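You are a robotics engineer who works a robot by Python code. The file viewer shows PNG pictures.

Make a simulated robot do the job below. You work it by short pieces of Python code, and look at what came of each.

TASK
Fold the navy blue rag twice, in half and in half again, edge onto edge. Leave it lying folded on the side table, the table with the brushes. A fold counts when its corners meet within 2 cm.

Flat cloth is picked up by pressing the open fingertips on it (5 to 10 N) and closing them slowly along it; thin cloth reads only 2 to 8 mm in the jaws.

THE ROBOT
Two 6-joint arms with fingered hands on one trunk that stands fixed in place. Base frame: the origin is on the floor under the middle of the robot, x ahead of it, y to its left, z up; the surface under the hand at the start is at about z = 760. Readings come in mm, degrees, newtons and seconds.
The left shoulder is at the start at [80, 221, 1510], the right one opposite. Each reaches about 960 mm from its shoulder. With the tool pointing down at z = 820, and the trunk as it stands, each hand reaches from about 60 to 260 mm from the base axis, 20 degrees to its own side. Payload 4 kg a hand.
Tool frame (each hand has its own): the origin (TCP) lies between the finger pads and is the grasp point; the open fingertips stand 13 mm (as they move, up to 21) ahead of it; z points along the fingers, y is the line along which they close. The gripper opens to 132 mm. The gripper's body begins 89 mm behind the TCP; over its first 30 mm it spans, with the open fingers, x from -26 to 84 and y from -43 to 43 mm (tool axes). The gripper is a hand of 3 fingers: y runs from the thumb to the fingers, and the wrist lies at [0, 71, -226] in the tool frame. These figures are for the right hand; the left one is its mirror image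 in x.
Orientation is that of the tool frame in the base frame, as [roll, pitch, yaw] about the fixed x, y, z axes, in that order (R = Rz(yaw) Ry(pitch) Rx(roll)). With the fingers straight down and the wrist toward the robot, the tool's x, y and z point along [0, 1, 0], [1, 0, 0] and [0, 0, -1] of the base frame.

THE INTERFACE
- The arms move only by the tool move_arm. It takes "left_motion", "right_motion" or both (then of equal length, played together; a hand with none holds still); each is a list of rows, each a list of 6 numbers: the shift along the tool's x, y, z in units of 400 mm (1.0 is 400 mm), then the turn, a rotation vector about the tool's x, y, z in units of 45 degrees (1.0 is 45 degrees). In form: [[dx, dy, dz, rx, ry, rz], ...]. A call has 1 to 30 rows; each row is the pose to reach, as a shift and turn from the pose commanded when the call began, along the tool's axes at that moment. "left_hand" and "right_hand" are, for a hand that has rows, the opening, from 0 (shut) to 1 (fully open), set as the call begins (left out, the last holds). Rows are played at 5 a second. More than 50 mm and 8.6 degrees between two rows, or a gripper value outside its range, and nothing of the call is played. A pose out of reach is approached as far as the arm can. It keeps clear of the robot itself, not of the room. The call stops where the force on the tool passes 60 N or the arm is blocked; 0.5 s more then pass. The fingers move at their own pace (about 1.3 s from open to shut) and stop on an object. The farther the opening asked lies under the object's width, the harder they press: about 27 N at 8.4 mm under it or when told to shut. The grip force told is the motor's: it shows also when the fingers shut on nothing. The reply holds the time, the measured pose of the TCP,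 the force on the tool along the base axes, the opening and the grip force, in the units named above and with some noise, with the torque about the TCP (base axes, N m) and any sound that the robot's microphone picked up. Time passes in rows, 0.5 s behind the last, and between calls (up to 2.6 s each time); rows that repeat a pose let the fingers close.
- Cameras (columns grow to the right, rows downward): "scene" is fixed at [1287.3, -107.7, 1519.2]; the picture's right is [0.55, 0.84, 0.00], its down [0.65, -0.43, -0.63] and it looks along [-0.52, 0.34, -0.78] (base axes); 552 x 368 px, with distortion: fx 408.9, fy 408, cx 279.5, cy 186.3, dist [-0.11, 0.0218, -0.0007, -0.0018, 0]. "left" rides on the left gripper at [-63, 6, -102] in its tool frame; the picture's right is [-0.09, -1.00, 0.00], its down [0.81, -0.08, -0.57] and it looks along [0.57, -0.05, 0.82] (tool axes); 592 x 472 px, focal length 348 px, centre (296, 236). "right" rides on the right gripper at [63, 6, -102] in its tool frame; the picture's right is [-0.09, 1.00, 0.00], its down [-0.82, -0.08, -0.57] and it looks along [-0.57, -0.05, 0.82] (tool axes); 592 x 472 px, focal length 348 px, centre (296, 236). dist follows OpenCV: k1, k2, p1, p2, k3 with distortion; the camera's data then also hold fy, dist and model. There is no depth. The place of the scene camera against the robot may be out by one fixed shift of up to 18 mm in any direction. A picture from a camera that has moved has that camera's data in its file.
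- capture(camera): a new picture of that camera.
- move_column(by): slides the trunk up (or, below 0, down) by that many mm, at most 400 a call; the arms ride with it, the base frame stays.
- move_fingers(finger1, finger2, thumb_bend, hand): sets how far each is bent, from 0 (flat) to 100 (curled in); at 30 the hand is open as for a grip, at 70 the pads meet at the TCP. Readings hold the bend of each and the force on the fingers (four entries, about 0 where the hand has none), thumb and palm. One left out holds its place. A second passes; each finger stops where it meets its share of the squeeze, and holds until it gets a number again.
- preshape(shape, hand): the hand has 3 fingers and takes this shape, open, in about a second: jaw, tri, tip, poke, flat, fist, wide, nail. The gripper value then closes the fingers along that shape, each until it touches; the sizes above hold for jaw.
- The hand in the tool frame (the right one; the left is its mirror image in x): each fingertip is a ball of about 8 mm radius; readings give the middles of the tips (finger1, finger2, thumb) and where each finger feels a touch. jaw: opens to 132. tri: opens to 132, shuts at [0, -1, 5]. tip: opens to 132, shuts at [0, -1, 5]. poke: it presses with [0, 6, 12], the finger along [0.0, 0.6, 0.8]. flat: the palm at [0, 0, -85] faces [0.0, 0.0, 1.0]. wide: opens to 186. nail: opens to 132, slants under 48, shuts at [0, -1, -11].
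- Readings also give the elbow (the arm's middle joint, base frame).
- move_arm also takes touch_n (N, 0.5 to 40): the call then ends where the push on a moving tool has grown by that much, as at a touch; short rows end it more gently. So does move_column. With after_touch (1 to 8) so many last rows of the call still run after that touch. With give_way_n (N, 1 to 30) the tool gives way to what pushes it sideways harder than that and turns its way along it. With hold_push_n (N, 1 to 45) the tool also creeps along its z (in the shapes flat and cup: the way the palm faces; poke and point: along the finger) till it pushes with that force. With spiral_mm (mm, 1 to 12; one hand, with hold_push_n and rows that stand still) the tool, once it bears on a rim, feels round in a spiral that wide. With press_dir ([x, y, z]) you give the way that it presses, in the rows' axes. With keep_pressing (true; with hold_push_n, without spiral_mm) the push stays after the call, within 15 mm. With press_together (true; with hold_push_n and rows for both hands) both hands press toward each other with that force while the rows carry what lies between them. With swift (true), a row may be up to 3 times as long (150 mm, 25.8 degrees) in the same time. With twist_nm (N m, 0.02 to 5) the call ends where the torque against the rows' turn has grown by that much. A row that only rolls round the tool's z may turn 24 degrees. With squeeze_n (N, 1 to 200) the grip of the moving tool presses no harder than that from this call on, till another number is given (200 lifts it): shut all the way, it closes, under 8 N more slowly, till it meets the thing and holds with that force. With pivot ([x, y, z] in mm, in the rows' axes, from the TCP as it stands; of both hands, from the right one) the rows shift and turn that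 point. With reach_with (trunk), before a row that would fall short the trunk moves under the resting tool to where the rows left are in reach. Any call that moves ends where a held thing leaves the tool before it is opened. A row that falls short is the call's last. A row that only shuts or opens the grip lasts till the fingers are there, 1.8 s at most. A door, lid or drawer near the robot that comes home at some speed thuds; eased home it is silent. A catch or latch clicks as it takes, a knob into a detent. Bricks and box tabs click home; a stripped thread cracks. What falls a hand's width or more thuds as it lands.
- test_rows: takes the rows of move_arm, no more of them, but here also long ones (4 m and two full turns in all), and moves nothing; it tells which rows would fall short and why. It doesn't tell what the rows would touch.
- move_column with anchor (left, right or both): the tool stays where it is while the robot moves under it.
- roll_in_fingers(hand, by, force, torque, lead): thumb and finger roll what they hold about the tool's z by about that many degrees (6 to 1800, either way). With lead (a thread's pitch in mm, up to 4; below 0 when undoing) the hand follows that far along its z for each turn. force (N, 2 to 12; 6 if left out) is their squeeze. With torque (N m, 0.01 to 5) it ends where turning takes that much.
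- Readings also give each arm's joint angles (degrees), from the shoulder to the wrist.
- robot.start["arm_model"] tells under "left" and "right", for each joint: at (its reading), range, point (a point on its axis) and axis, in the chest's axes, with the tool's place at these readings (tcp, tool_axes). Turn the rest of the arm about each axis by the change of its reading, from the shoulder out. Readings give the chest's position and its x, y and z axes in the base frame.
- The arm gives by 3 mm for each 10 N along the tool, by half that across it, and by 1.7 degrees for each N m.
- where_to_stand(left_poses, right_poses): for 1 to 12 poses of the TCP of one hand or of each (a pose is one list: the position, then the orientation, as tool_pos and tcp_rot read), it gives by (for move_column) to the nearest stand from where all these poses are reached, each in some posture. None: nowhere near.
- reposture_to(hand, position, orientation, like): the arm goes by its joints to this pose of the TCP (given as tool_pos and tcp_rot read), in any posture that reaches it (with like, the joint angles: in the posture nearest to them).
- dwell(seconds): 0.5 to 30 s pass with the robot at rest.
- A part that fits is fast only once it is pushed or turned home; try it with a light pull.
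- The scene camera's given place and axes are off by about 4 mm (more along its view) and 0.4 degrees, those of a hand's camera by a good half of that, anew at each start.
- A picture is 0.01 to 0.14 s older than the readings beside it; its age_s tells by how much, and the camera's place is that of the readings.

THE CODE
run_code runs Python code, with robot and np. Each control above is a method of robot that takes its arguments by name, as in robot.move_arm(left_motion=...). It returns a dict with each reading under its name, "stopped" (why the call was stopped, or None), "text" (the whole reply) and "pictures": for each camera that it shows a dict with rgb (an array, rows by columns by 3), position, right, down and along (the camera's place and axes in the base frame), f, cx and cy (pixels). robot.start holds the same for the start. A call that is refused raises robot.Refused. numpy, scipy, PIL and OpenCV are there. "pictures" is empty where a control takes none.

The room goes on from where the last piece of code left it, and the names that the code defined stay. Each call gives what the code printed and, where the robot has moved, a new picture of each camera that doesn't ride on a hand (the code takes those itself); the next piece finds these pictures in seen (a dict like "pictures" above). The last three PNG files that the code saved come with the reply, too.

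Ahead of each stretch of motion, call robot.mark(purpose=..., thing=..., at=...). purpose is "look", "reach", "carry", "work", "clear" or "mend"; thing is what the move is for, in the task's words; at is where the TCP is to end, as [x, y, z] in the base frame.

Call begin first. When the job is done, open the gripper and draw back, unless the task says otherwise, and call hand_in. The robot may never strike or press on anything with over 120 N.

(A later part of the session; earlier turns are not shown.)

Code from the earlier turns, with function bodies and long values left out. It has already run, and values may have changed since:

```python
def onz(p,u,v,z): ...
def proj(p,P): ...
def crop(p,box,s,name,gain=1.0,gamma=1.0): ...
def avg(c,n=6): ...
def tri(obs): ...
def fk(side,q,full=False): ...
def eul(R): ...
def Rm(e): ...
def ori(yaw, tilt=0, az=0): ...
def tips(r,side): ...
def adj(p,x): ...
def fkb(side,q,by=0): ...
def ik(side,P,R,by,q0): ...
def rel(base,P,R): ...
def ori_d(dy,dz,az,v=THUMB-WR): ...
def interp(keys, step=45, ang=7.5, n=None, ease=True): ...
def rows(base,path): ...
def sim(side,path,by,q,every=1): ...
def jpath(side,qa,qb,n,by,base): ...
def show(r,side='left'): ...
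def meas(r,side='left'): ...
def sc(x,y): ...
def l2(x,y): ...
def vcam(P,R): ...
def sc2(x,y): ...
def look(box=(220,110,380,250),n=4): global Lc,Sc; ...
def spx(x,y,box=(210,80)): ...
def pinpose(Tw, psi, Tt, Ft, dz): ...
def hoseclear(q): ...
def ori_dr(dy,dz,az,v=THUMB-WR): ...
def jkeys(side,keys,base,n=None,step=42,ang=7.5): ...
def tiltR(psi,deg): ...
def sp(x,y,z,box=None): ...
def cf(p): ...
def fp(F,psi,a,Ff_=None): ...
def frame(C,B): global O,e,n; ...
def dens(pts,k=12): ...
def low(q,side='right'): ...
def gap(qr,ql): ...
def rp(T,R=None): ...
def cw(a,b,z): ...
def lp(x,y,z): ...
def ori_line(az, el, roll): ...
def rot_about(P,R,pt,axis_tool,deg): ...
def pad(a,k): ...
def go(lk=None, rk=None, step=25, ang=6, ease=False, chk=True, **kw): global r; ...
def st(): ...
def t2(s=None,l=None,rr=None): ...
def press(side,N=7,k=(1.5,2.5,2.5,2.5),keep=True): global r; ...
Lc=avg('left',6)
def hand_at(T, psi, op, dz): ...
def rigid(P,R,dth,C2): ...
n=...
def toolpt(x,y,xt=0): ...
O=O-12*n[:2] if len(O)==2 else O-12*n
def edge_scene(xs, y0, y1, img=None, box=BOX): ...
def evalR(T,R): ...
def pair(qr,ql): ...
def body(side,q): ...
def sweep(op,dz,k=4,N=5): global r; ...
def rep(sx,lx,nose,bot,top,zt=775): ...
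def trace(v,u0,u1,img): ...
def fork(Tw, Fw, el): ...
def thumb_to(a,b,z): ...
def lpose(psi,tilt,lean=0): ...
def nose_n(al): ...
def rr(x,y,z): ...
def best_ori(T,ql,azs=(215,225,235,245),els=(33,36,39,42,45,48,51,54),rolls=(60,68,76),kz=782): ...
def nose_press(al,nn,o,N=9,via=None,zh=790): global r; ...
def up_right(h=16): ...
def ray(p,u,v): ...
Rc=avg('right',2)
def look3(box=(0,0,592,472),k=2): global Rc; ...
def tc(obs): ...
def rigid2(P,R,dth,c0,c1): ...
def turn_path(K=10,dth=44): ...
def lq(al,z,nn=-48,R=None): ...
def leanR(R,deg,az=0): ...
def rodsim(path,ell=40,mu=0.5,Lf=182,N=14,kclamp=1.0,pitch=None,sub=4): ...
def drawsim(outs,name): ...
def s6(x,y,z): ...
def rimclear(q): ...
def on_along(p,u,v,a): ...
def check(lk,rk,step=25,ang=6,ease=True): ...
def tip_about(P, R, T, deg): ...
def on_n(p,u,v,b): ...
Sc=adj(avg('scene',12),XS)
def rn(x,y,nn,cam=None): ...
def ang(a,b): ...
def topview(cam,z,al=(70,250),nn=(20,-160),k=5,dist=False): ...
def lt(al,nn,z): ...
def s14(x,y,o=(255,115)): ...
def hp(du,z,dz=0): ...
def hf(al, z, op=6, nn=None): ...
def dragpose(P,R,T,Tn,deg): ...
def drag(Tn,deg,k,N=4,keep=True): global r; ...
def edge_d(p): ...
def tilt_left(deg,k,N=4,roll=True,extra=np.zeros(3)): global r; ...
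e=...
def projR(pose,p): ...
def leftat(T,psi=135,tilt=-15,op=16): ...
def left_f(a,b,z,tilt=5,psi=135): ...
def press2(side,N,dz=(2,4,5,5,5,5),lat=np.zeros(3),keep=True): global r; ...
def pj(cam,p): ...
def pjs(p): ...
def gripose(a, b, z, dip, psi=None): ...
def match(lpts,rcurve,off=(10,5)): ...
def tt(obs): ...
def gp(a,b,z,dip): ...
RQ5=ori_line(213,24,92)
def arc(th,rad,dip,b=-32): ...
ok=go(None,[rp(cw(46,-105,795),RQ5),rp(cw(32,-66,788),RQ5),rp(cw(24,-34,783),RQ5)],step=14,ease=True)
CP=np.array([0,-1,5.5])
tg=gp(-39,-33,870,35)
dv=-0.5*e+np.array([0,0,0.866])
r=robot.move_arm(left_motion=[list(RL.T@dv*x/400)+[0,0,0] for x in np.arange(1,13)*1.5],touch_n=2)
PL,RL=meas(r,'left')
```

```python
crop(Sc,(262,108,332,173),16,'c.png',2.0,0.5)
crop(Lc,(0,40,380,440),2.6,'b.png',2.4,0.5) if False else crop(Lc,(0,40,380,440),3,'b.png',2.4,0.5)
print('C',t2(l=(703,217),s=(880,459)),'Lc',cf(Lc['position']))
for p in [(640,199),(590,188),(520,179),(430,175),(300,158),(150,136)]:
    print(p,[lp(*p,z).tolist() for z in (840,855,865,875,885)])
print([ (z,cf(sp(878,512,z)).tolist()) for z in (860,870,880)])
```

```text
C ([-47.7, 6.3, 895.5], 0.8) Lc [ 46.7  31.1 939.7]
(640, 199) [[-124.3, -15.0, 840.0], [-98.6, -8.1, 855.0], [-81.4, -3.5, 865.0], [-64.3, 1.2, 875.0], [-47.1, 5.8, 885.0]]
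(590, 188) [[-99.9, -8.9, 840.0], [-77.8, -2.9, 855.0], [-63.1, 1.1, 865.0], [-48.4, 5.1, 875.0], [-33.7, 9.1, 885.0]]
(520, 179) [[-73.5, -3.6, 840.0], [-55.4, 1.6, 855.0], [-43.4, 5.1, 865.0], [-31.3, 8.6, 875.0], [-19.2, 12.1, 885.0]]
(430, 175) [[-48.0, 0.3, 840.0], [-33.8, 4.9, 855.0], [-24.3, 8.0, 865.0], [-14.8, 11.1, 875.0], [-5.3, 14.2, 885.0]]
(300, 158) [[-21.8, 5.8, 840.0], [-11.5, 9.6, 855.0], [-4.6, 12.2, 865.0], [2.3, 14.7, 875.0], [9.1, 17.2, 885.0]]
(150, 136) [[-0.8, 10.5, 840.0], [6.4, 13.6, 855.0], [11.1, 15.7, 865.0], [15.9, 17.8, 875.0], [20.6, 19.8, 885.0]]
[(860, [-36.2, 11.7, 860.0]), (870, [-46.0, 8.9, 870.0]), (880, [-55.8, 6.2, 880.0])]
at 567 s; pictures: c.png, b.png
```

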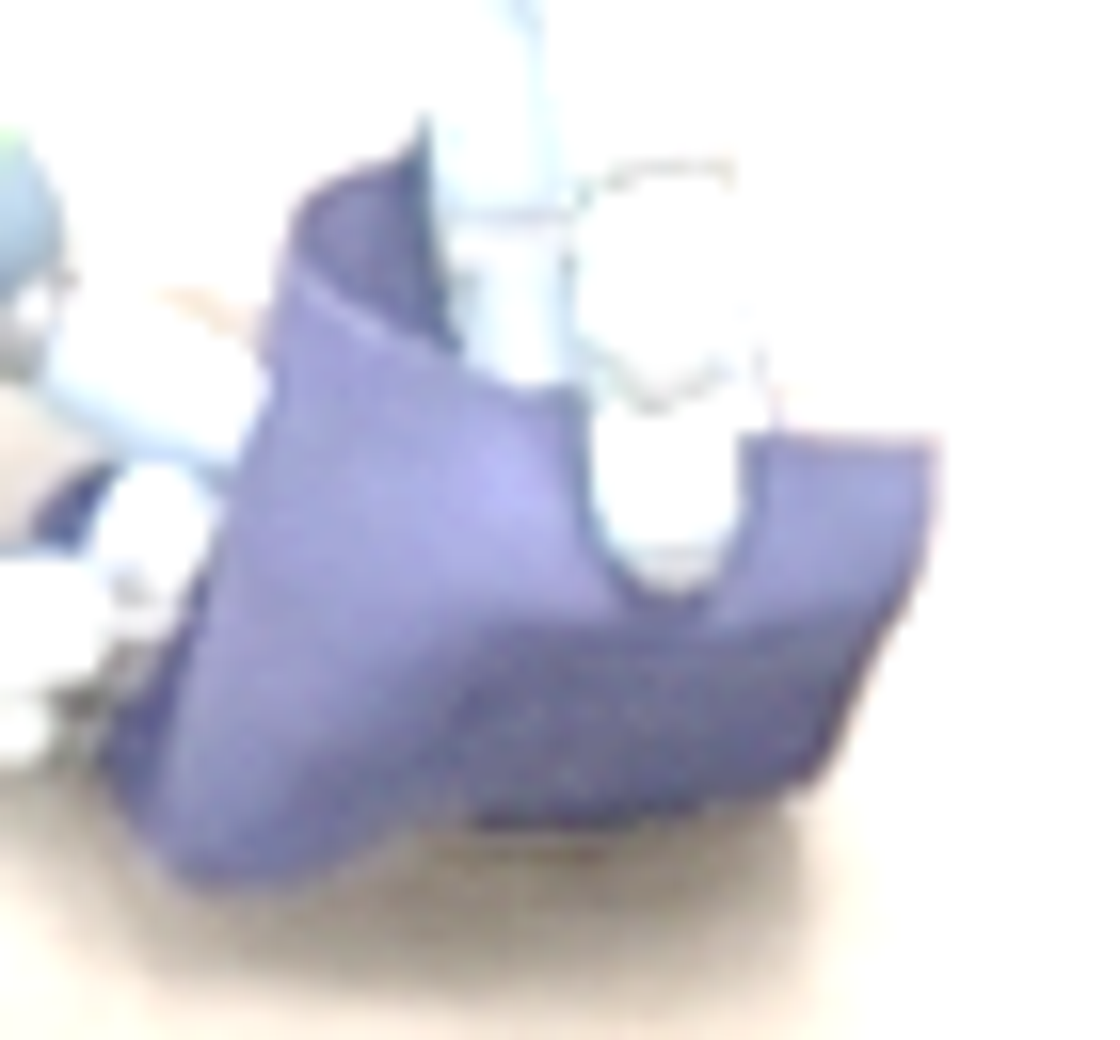

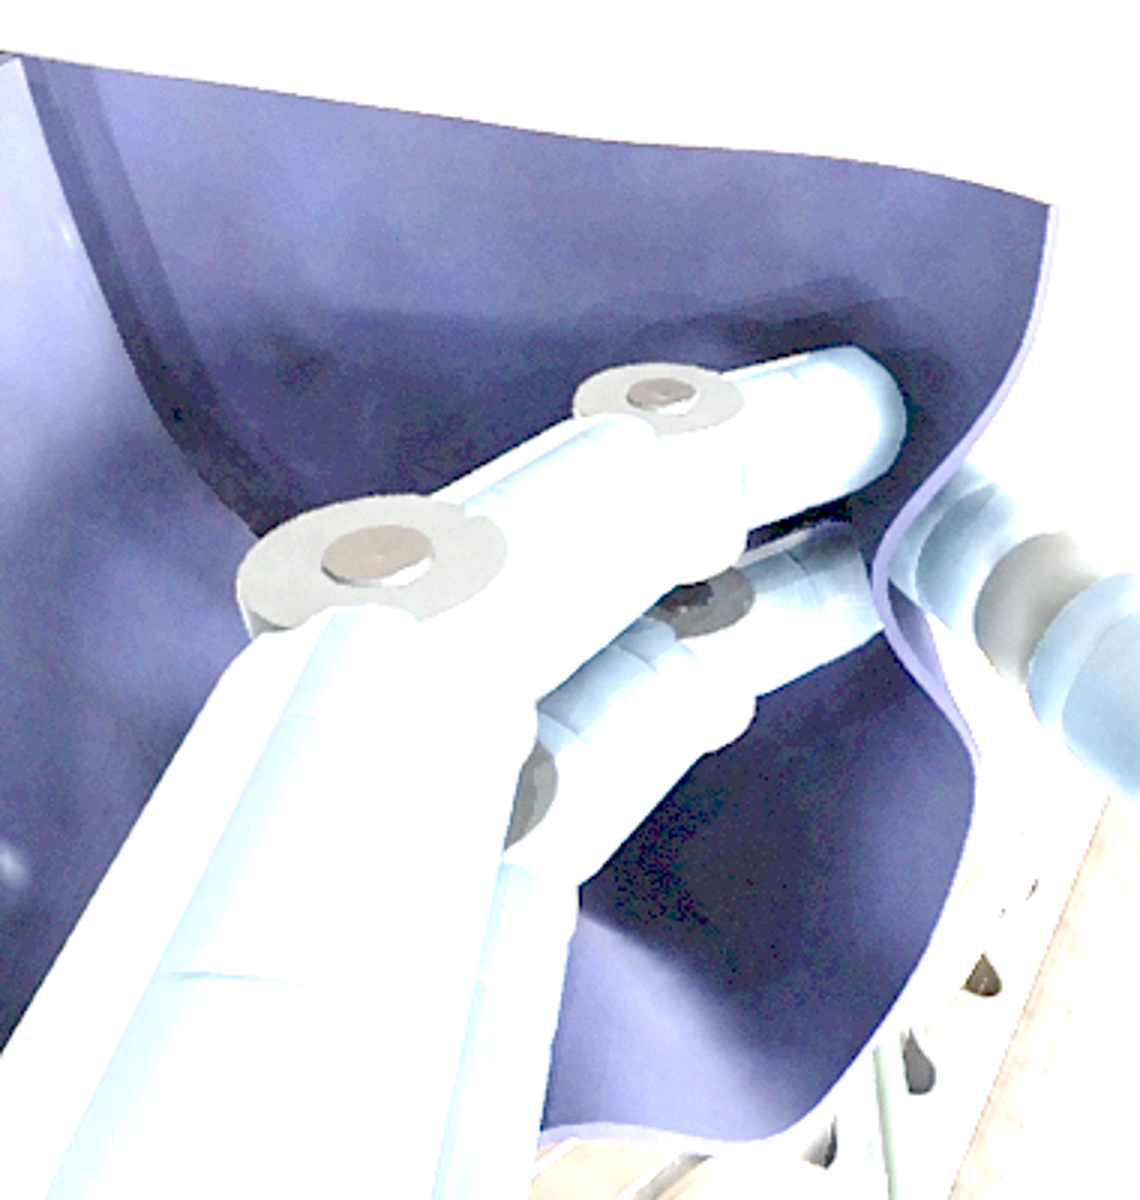

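```python
robot.mark(purpose='work',thing='navy blue rag',at=gp(-5,-33,858,35)[0].round().tolist())
ok=go([gp(-28,-32,868,35),gp(-6,-33,859,35)],None,step=12,ease=True)
robot.mark(purpose='clear',thing='navy blue rag',at=rp(cw(100,-150,812),ori_line(243,30,93))[0].round().tolist())
rk=[rp(cw(24,-38,792),RQ5),rp(cw(42,-85,800),RQ5),rp(cw(70,-140,812),ori_line(222,26,92)),rp(cw(100,-150,815),ori_line(245,30,93))]
ok=go(None,rk,step=22,ease=True)
look3()
```

```text
rows 7 err 0.0 gap 33.0 hose 202.0 low 897.0
t 569.0 None L [[-2.4, -21.6, 853.6], [-3.1, -44.5, 854.6], [-8.1, -33.4, 864.6]] [0.7, 0.3, 0.7] R thumb [21.8, -31.6, 771.5] [0.0, -1.1, 9.8]
rows 13 err 0.0 gap 18.0 hose 106.0 low 834.0
t 572.2 None L [[-2.9, -21.3, 852.7], [-3.5, -44.2, 853.7], [-8.5, -33.1, 863.7]] [1.0, -0.5, -0.3] R thumb [97.8, -150.2, 812.0] [-0.4, 0.0, -0.6]
at 572 s; pictures: scene, b.png, c.png, a.png
```

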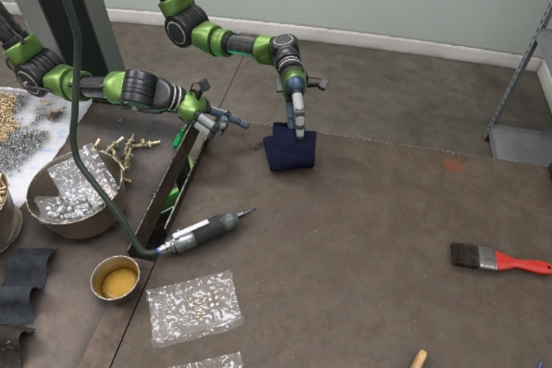

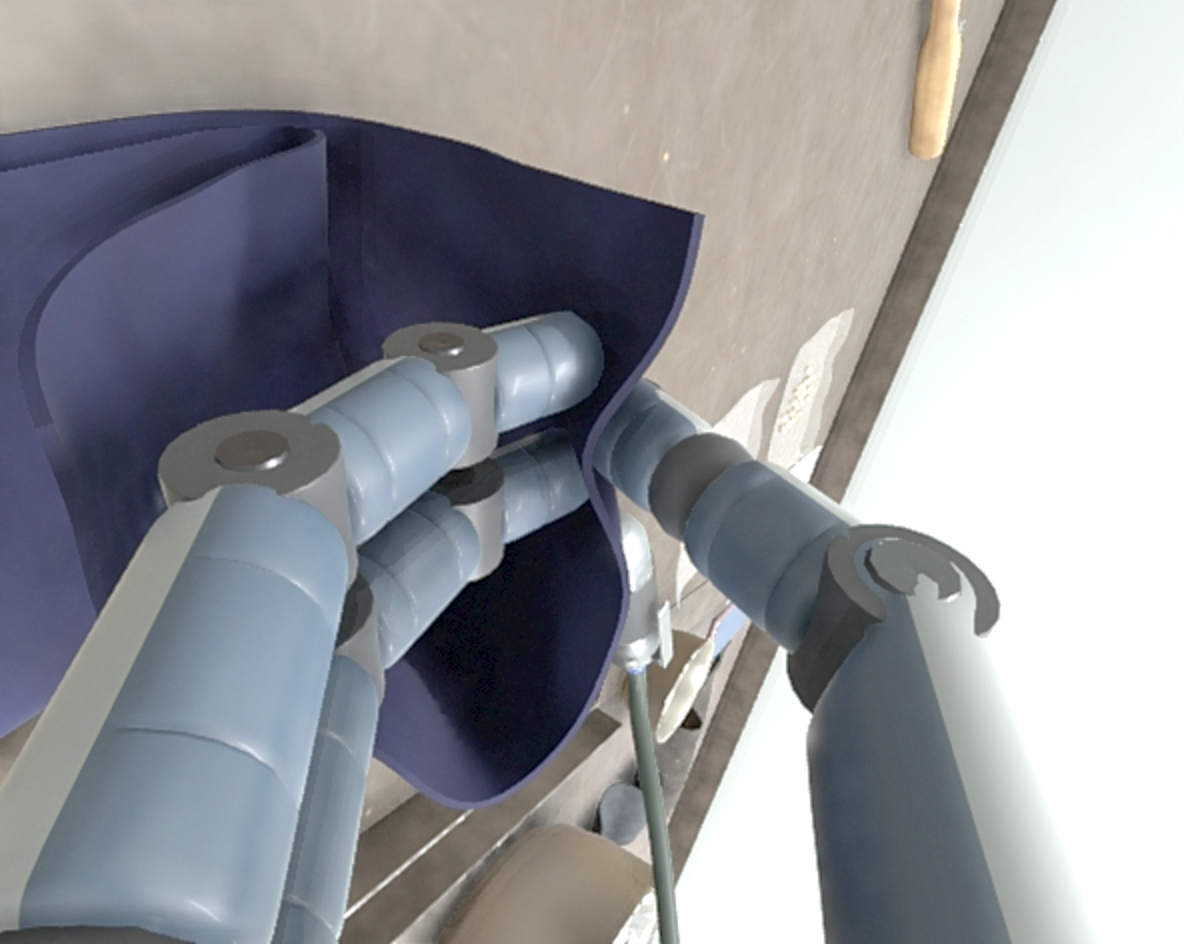

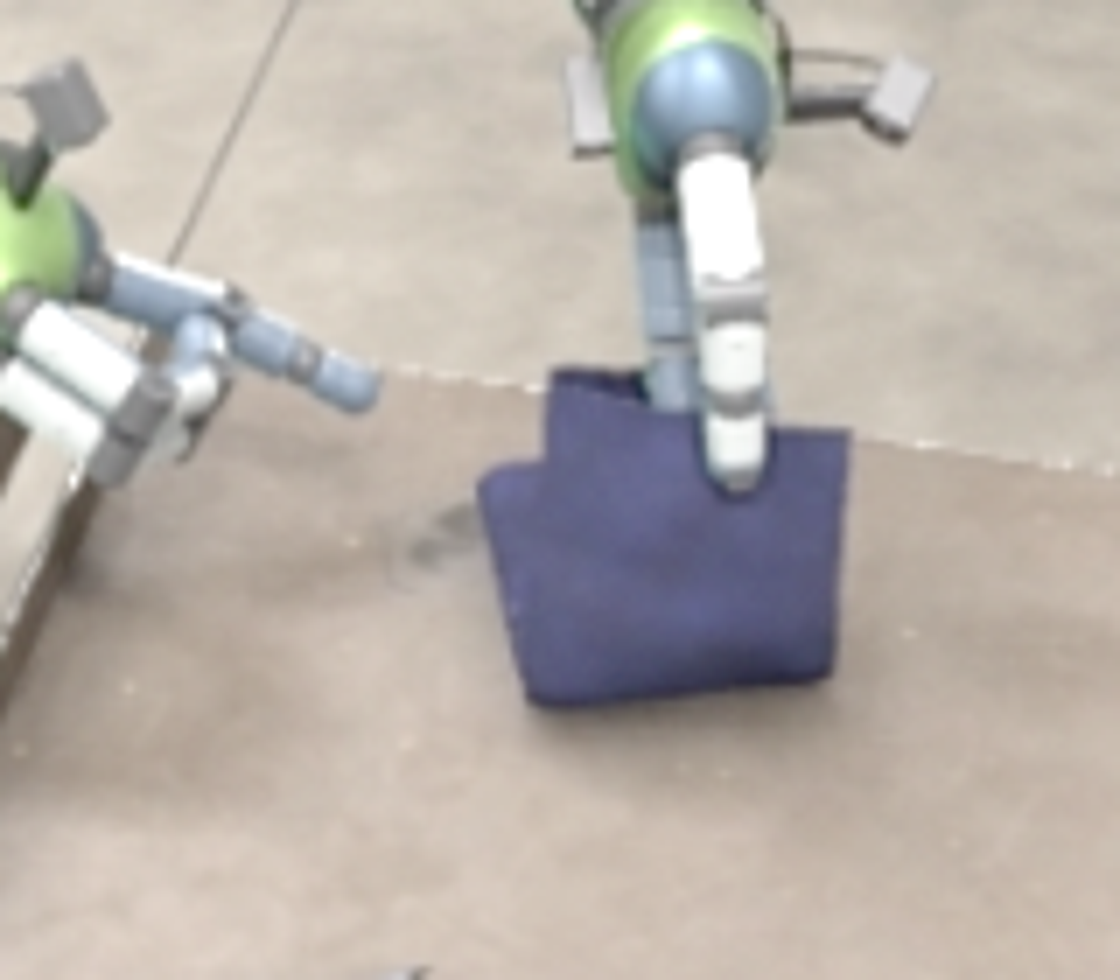

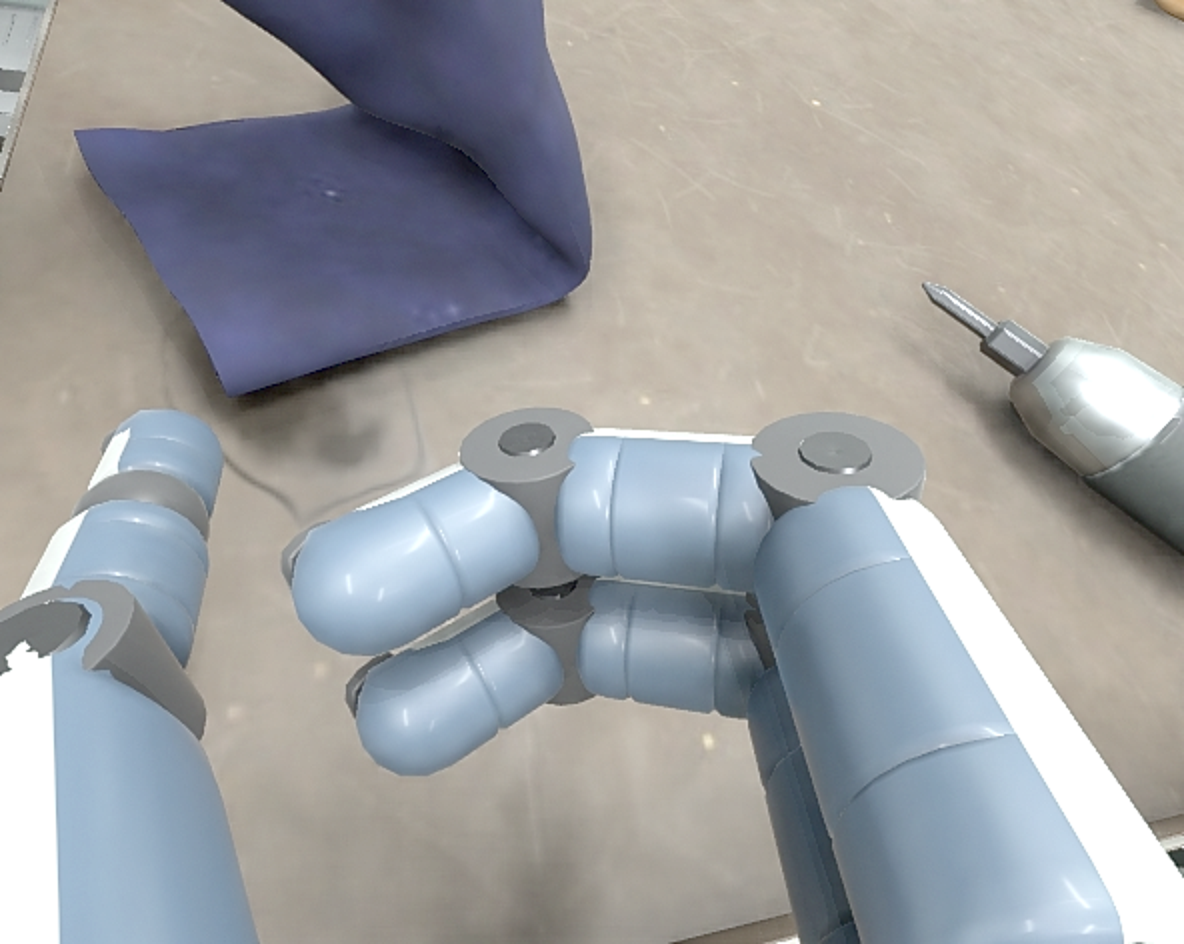

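```python
print('Lc',cf(Lc['position']),'Rc',cf(Rc['position']))
print('NL',rr(238,395,761),t2(s=(478,487),rr=(232,380)),'A',[rr(83,130,z).tolist() for z in (763,768,773)],'hemtop',[rr(208,330,z).tolist() for z in (770,778)])
def ln(x,y,nn):
    o,d=ray(Lc,*l2(x,y)); s=(nn-(o-O)@n)/(d@n); return cf(o+s*d)
for p in [(322,135),(250,165),(170,205),(100,245),(50,290),(27,345),(33,425)]:
    print(p,[ln(*p,nn).tolist() for nn in (3,-3,-9,-15)])
crop(Lc,(0,40,200,330),4,'b.png',1.8,0.5)
```

```text
Lc [ 84.7  31.6 914.8] Rc [  90.2 -229.5  935. ]
NL [  84.6 -102.8  761. ] ([84.1, -107.2, 771.0], 1.9) A [[98.3, 7.9, 763.0], [98.1, 1.0, 768.0], [97.9, -5.9, 773.0]] hemtop [[85.9, -86.4, 770.0], [86.1, -93.4, 778.0]]
(322, 135) [[-7.4, 3.0, 790.5], [-26.7, -3.0, 764.5], [-46.0, -9.0, 738.4], [-65.3, -15.0, 712.3]]
(250, 165) [[17.0, 3.0, 804.4], [2.8, -3.0, 781.2], [-11.4, -9.0, 758.1], [-25.6, -15.0, 734.9]]
(170, 205) [[37.4, 3.0, 817.9], [27.5, -3.0, 797.5], [17.6, -9.0, 777.2], [7.6, -15.0, 756.9]]
(100, 245) [[50.8, 3.0, 827.8], [43.7, -3.0, 809.6], [36.6, -9.0, 791.4], [29.5, -15.0, 773.1]]
(50, 290) [[60.0, 3.0, 837.5], [54.8, -3.0, 821.3], [49.7, -9.0, 805.1], [44.5, -15.0, 788.9]]
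(27, 345) [[66.4, 3.0, 848.2], [62.5, -3.0, 834.2], [58.7, -9.0, 820.2], [54.8, -15.0, 806.3]]
(33, 425) [[71.4, 3.0, 861.1], [68.6, -3.0, 849.9], [65.8, -9.0, 838.6], [63.0, -15.0, 827.4]]
at 572 s; pictures: b.png
```

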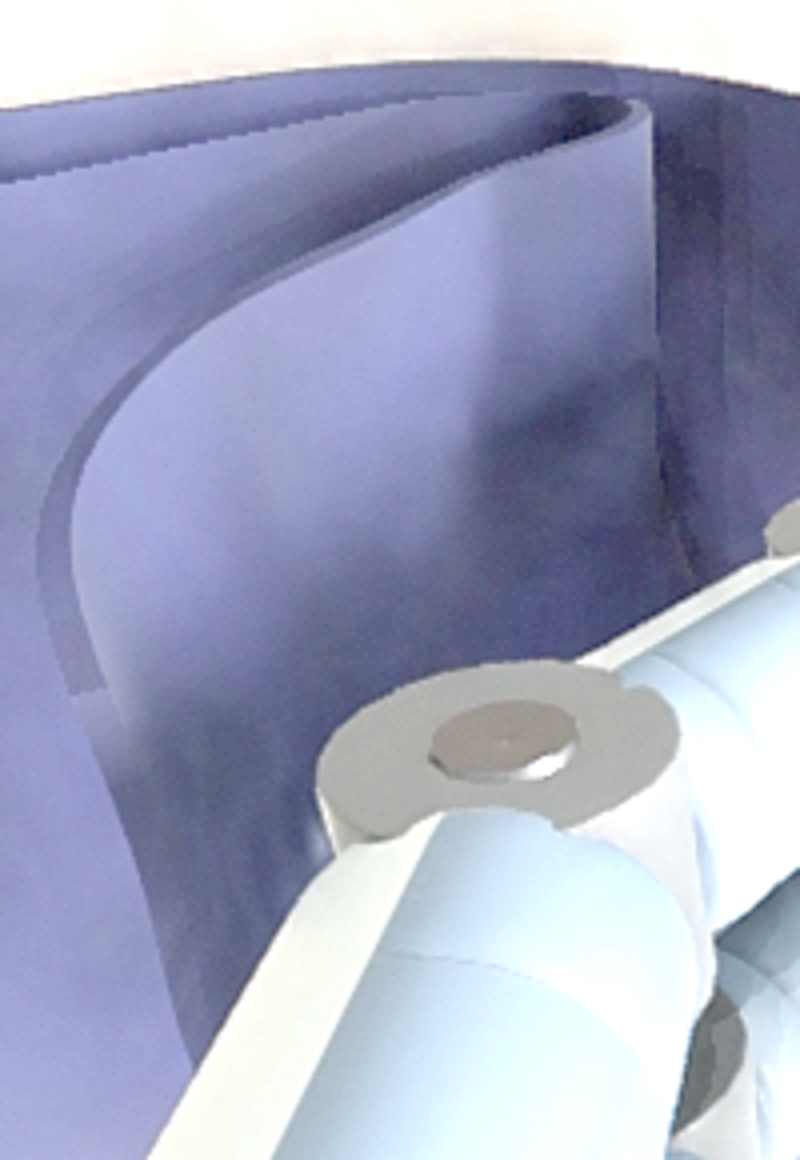

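```python
robot.mark(purpose='work',thing='navy blue rag',at=rp(cw(75,-92,773),RQ5)[0].round().tolist())
ok=go(None,[rp(cw(82,-112,806),ori_line(222,26,92)),rp(cw(75,-96,795),RQ5),rp(cw(75,-94,783),RQ5)],step=18,ease=True)
if ok: press2('right',9,dz=(2,5,7,7,7,7),lat=3*n)
look3()
```

```text
rows 9 err 0.0 gap 55.0 hose 112.0 low 841.0
t 574.4 None L [[-2.9, -21.4, 852.7], [-3.5, -44.3, 853.7], [-8.6, -33.2, 863.7]] [0.2, -0.2, -0.2] R thumb [76.8, -94.2, 781.4] [0.5, 1.1, 0.4]
t 575.8 None L [[-2.6, -21.5, 852.8], [-3.2, -44.4, 853.8], [-8.3, -33.3, 863.8]] [-0.5, -0.6, -0.5] R thumb [75.3, -91.9, 771.1] [-1.7, -1.7, 9.1]
at 576 s; pictures: scene, b.png, c.png, a.png
```

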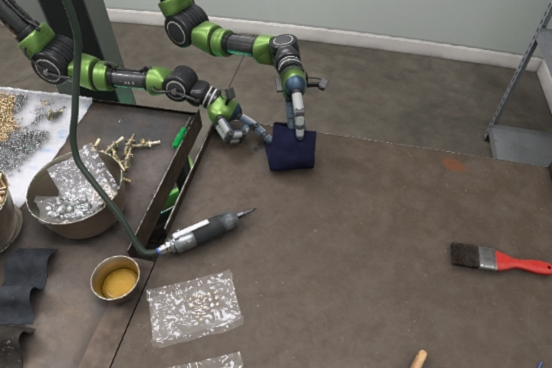

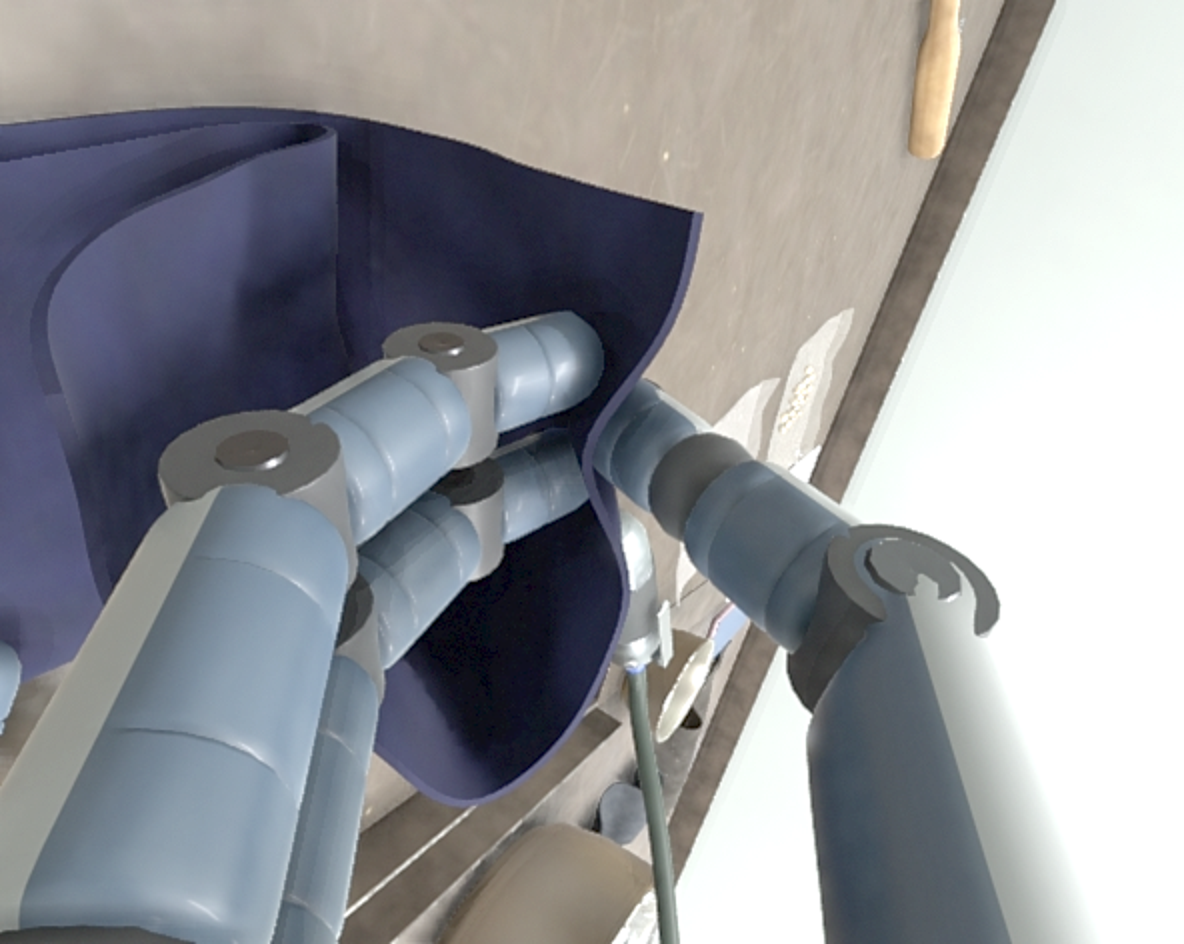

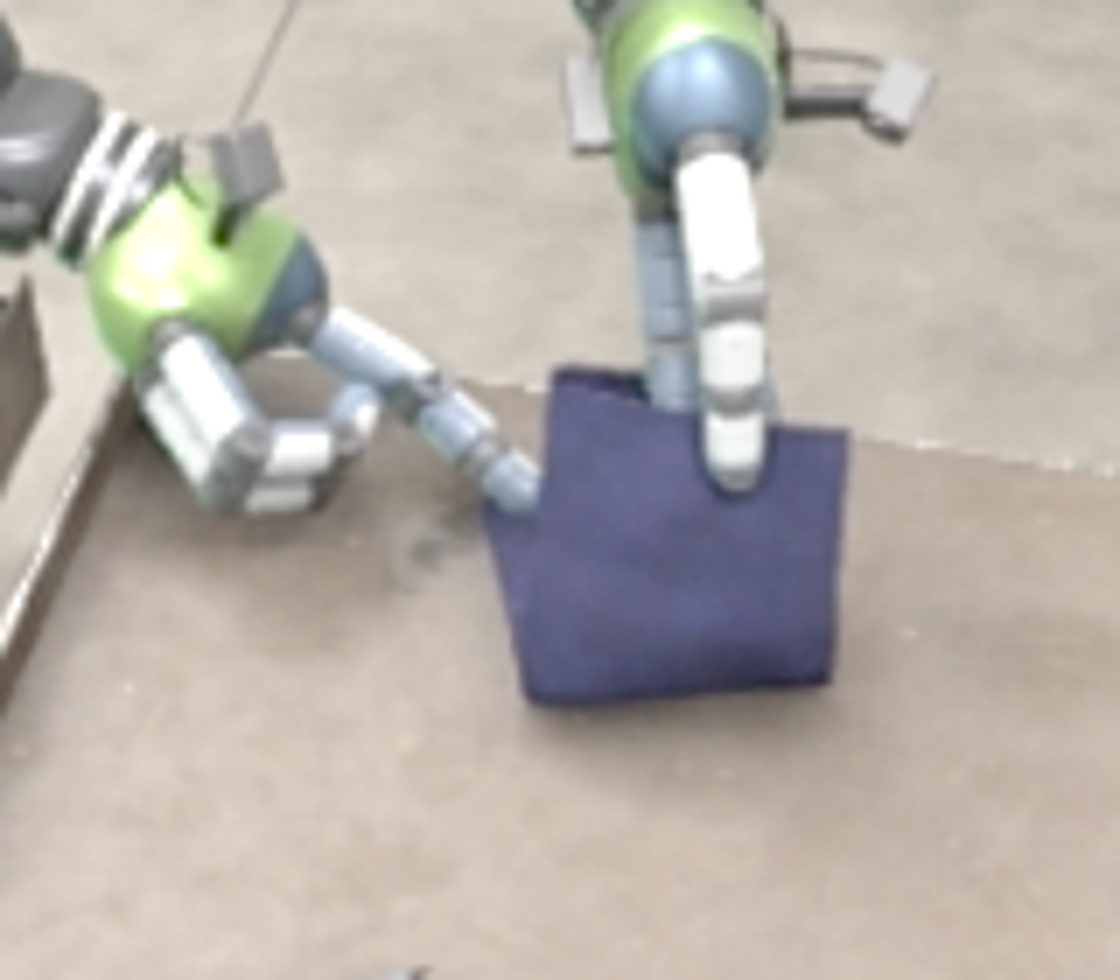

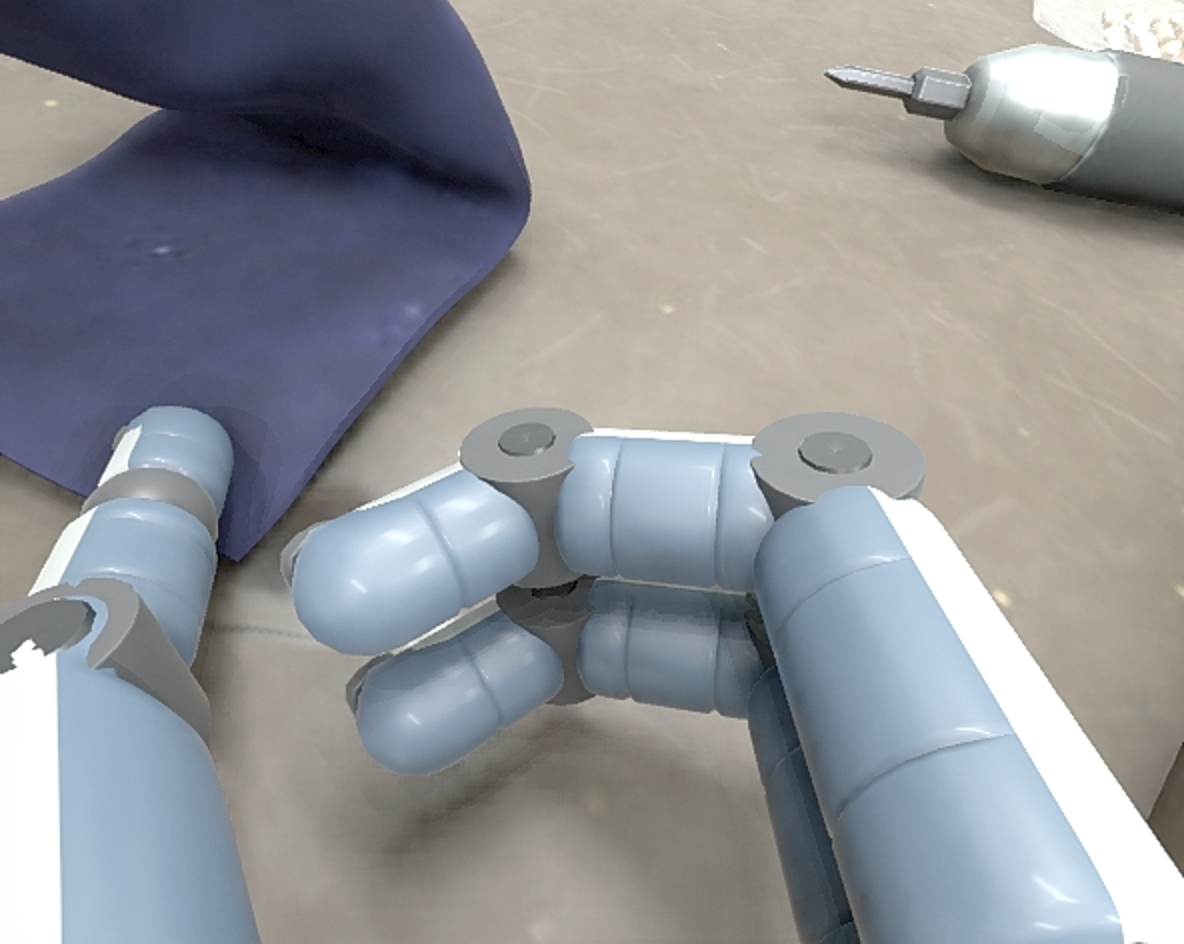

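```python
robot.mark(purpose='mend',thing='navy blue rag',at=rp(cw(22,-38,773),RQ5)[0].round().tolist())
ok=go(None,[rp(cw(72,-90,795),RQ5),rp(cw(42,-66,796),RQ5),rp(cw(24,-39,789),RQ5)],step=16,ease=True)
if ok: press2('right',9,dz=(2,5,7,7,7,7))
look3()
```

```text
rows 9 err 0.0 gap 22.0 hose 201.0 low 852.0
t 578.2 None L [[-2.9, -21.3, 852.7], [-3.5, -44.2, 853.7], [-8.5, -33.1, 863.7]] [-0.6, -0.4, 0.0] R thumb [23.7, -39.9, 781.6] [-0.1, -0.4, 0.7]
t 579.6 None L [[-2.8, -21.4, 852.8], [-3.4, -44.3, 853.8], [-8.5, -33.3, 863.8]] [-0.3, 0.2, 0.5] R thumb [23.3, -39.2, 772.1] [0.1, -0.5, 8.5]
at 580 s; pictures: scene, b.png, c.png, a.png
```

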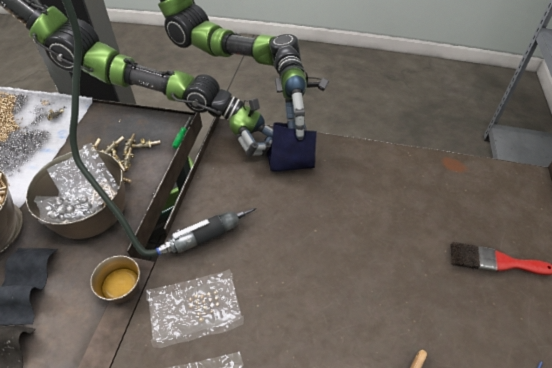

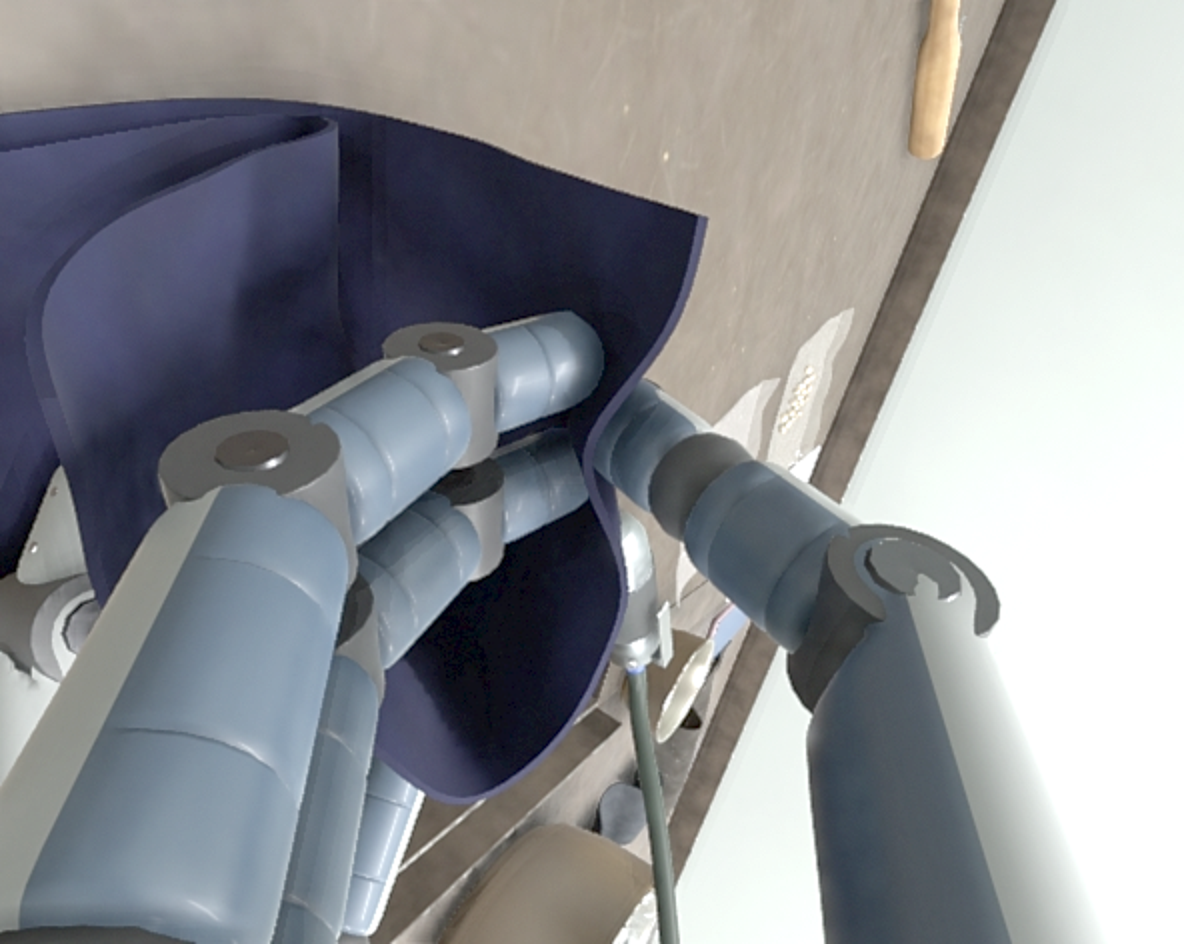

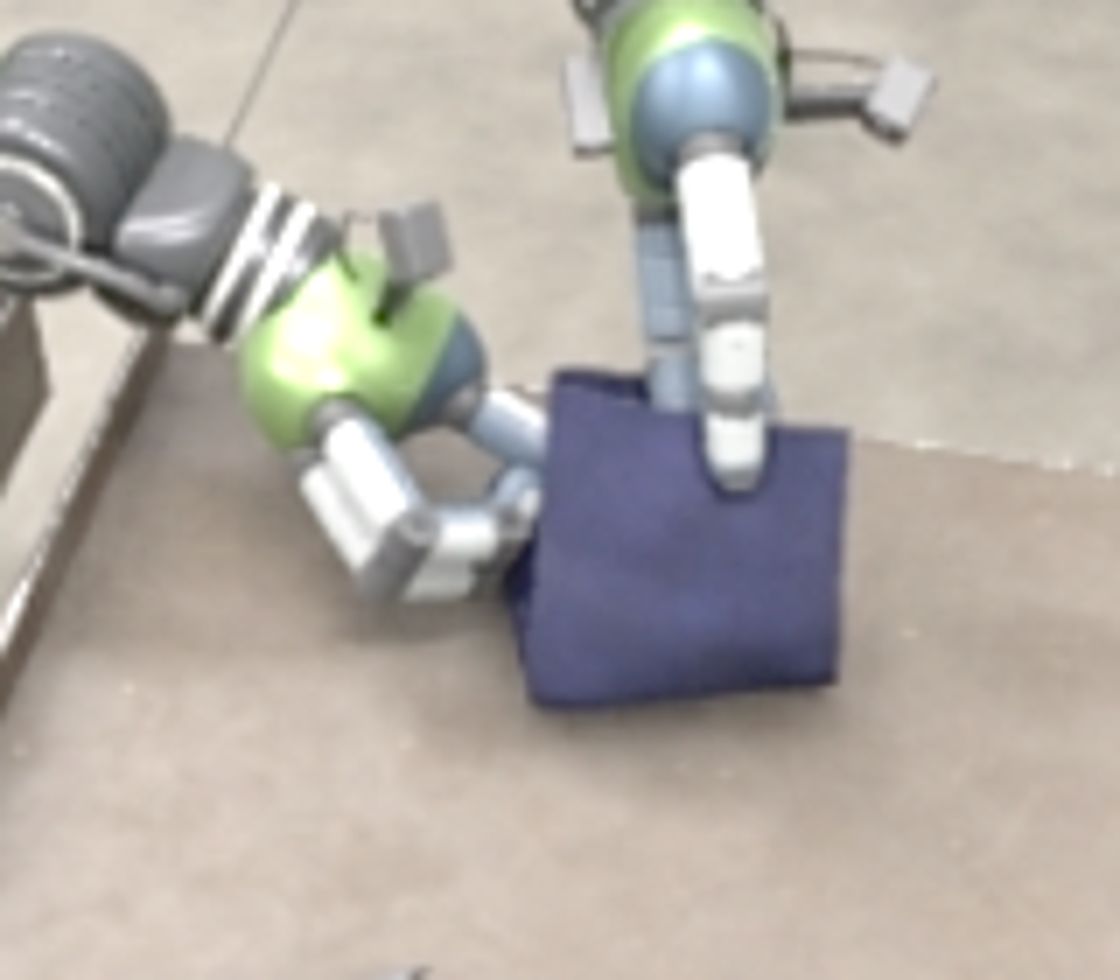

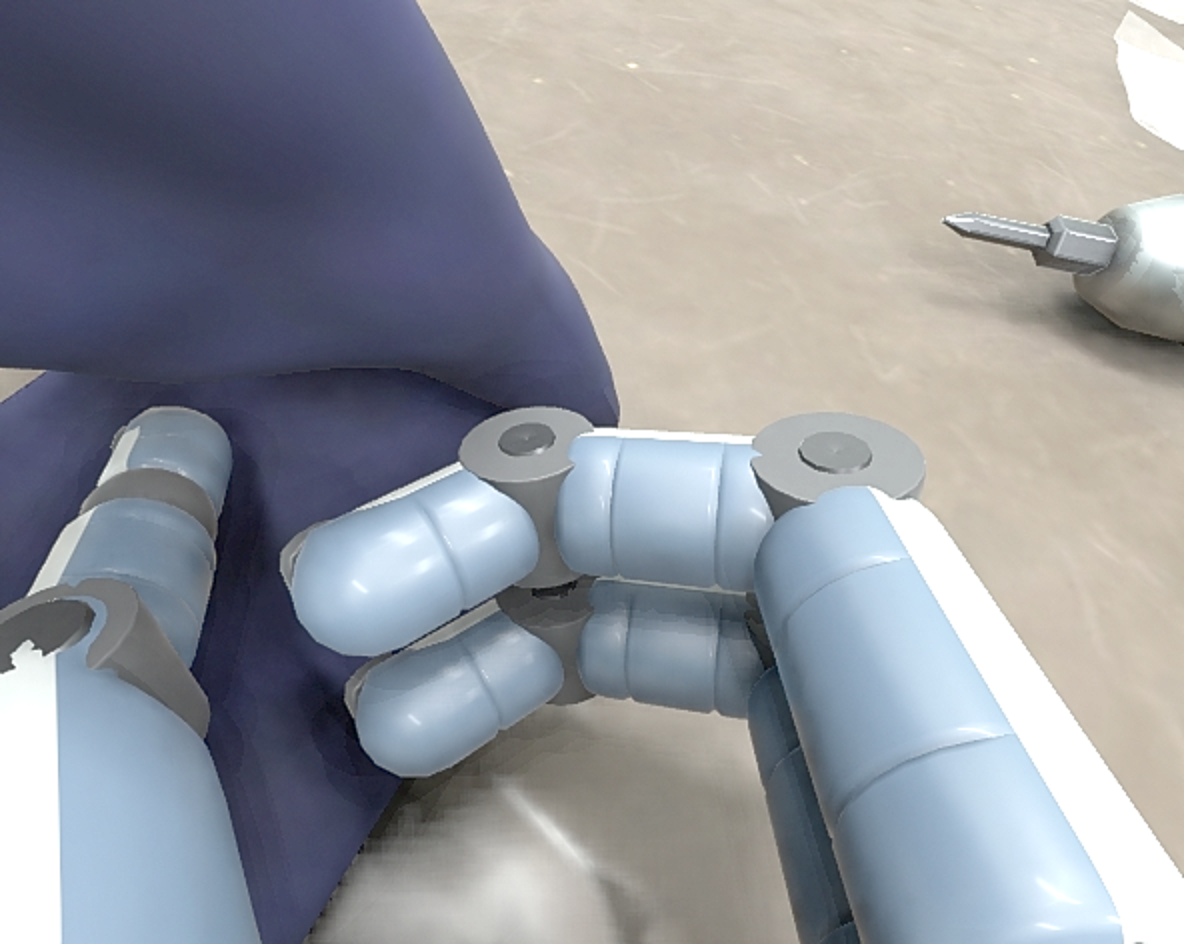

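```python
tg=gp(78,-36,905,48)
robot.mark(purpose='clear',thing='navy blue rag',at=tg[0].round().tolist())
PL,RL=meas(r,'left')
r=robot.move_arm(left_motion=[[0]*6],left_hand=0.2,squeeze_n=200); st()
ok=go([gp(18,-34,882,37),gp(55,-35,902,44),tg],None,step=16,ease=True)
look3()
```

```text
t 580.6 None L [[7.4, -20.9, 841.4], [7.0, -45.6, 840.7], [-17.1, -33.4, 877.6]] [-0.5, -0.6, -0.4] R thumb [23.3, -39.2, 772.0] [-0.1, -0.8, 9.2]
rows 9 err 0.0 gap 38.0 hose 203.0 low 893.0
t 583.3 None L [[95.4, -23.4, 890.7], [95.0, -48.1, 890.1], [63.2, -35.4, 920.5]] [-0.2, -0.5, -0.1] R thumb [23.1, -39.2, 772.1] [-0.8, -0.6, 9.9]
at 583 s; pictures: scene, b.png, c.png, a.png
```

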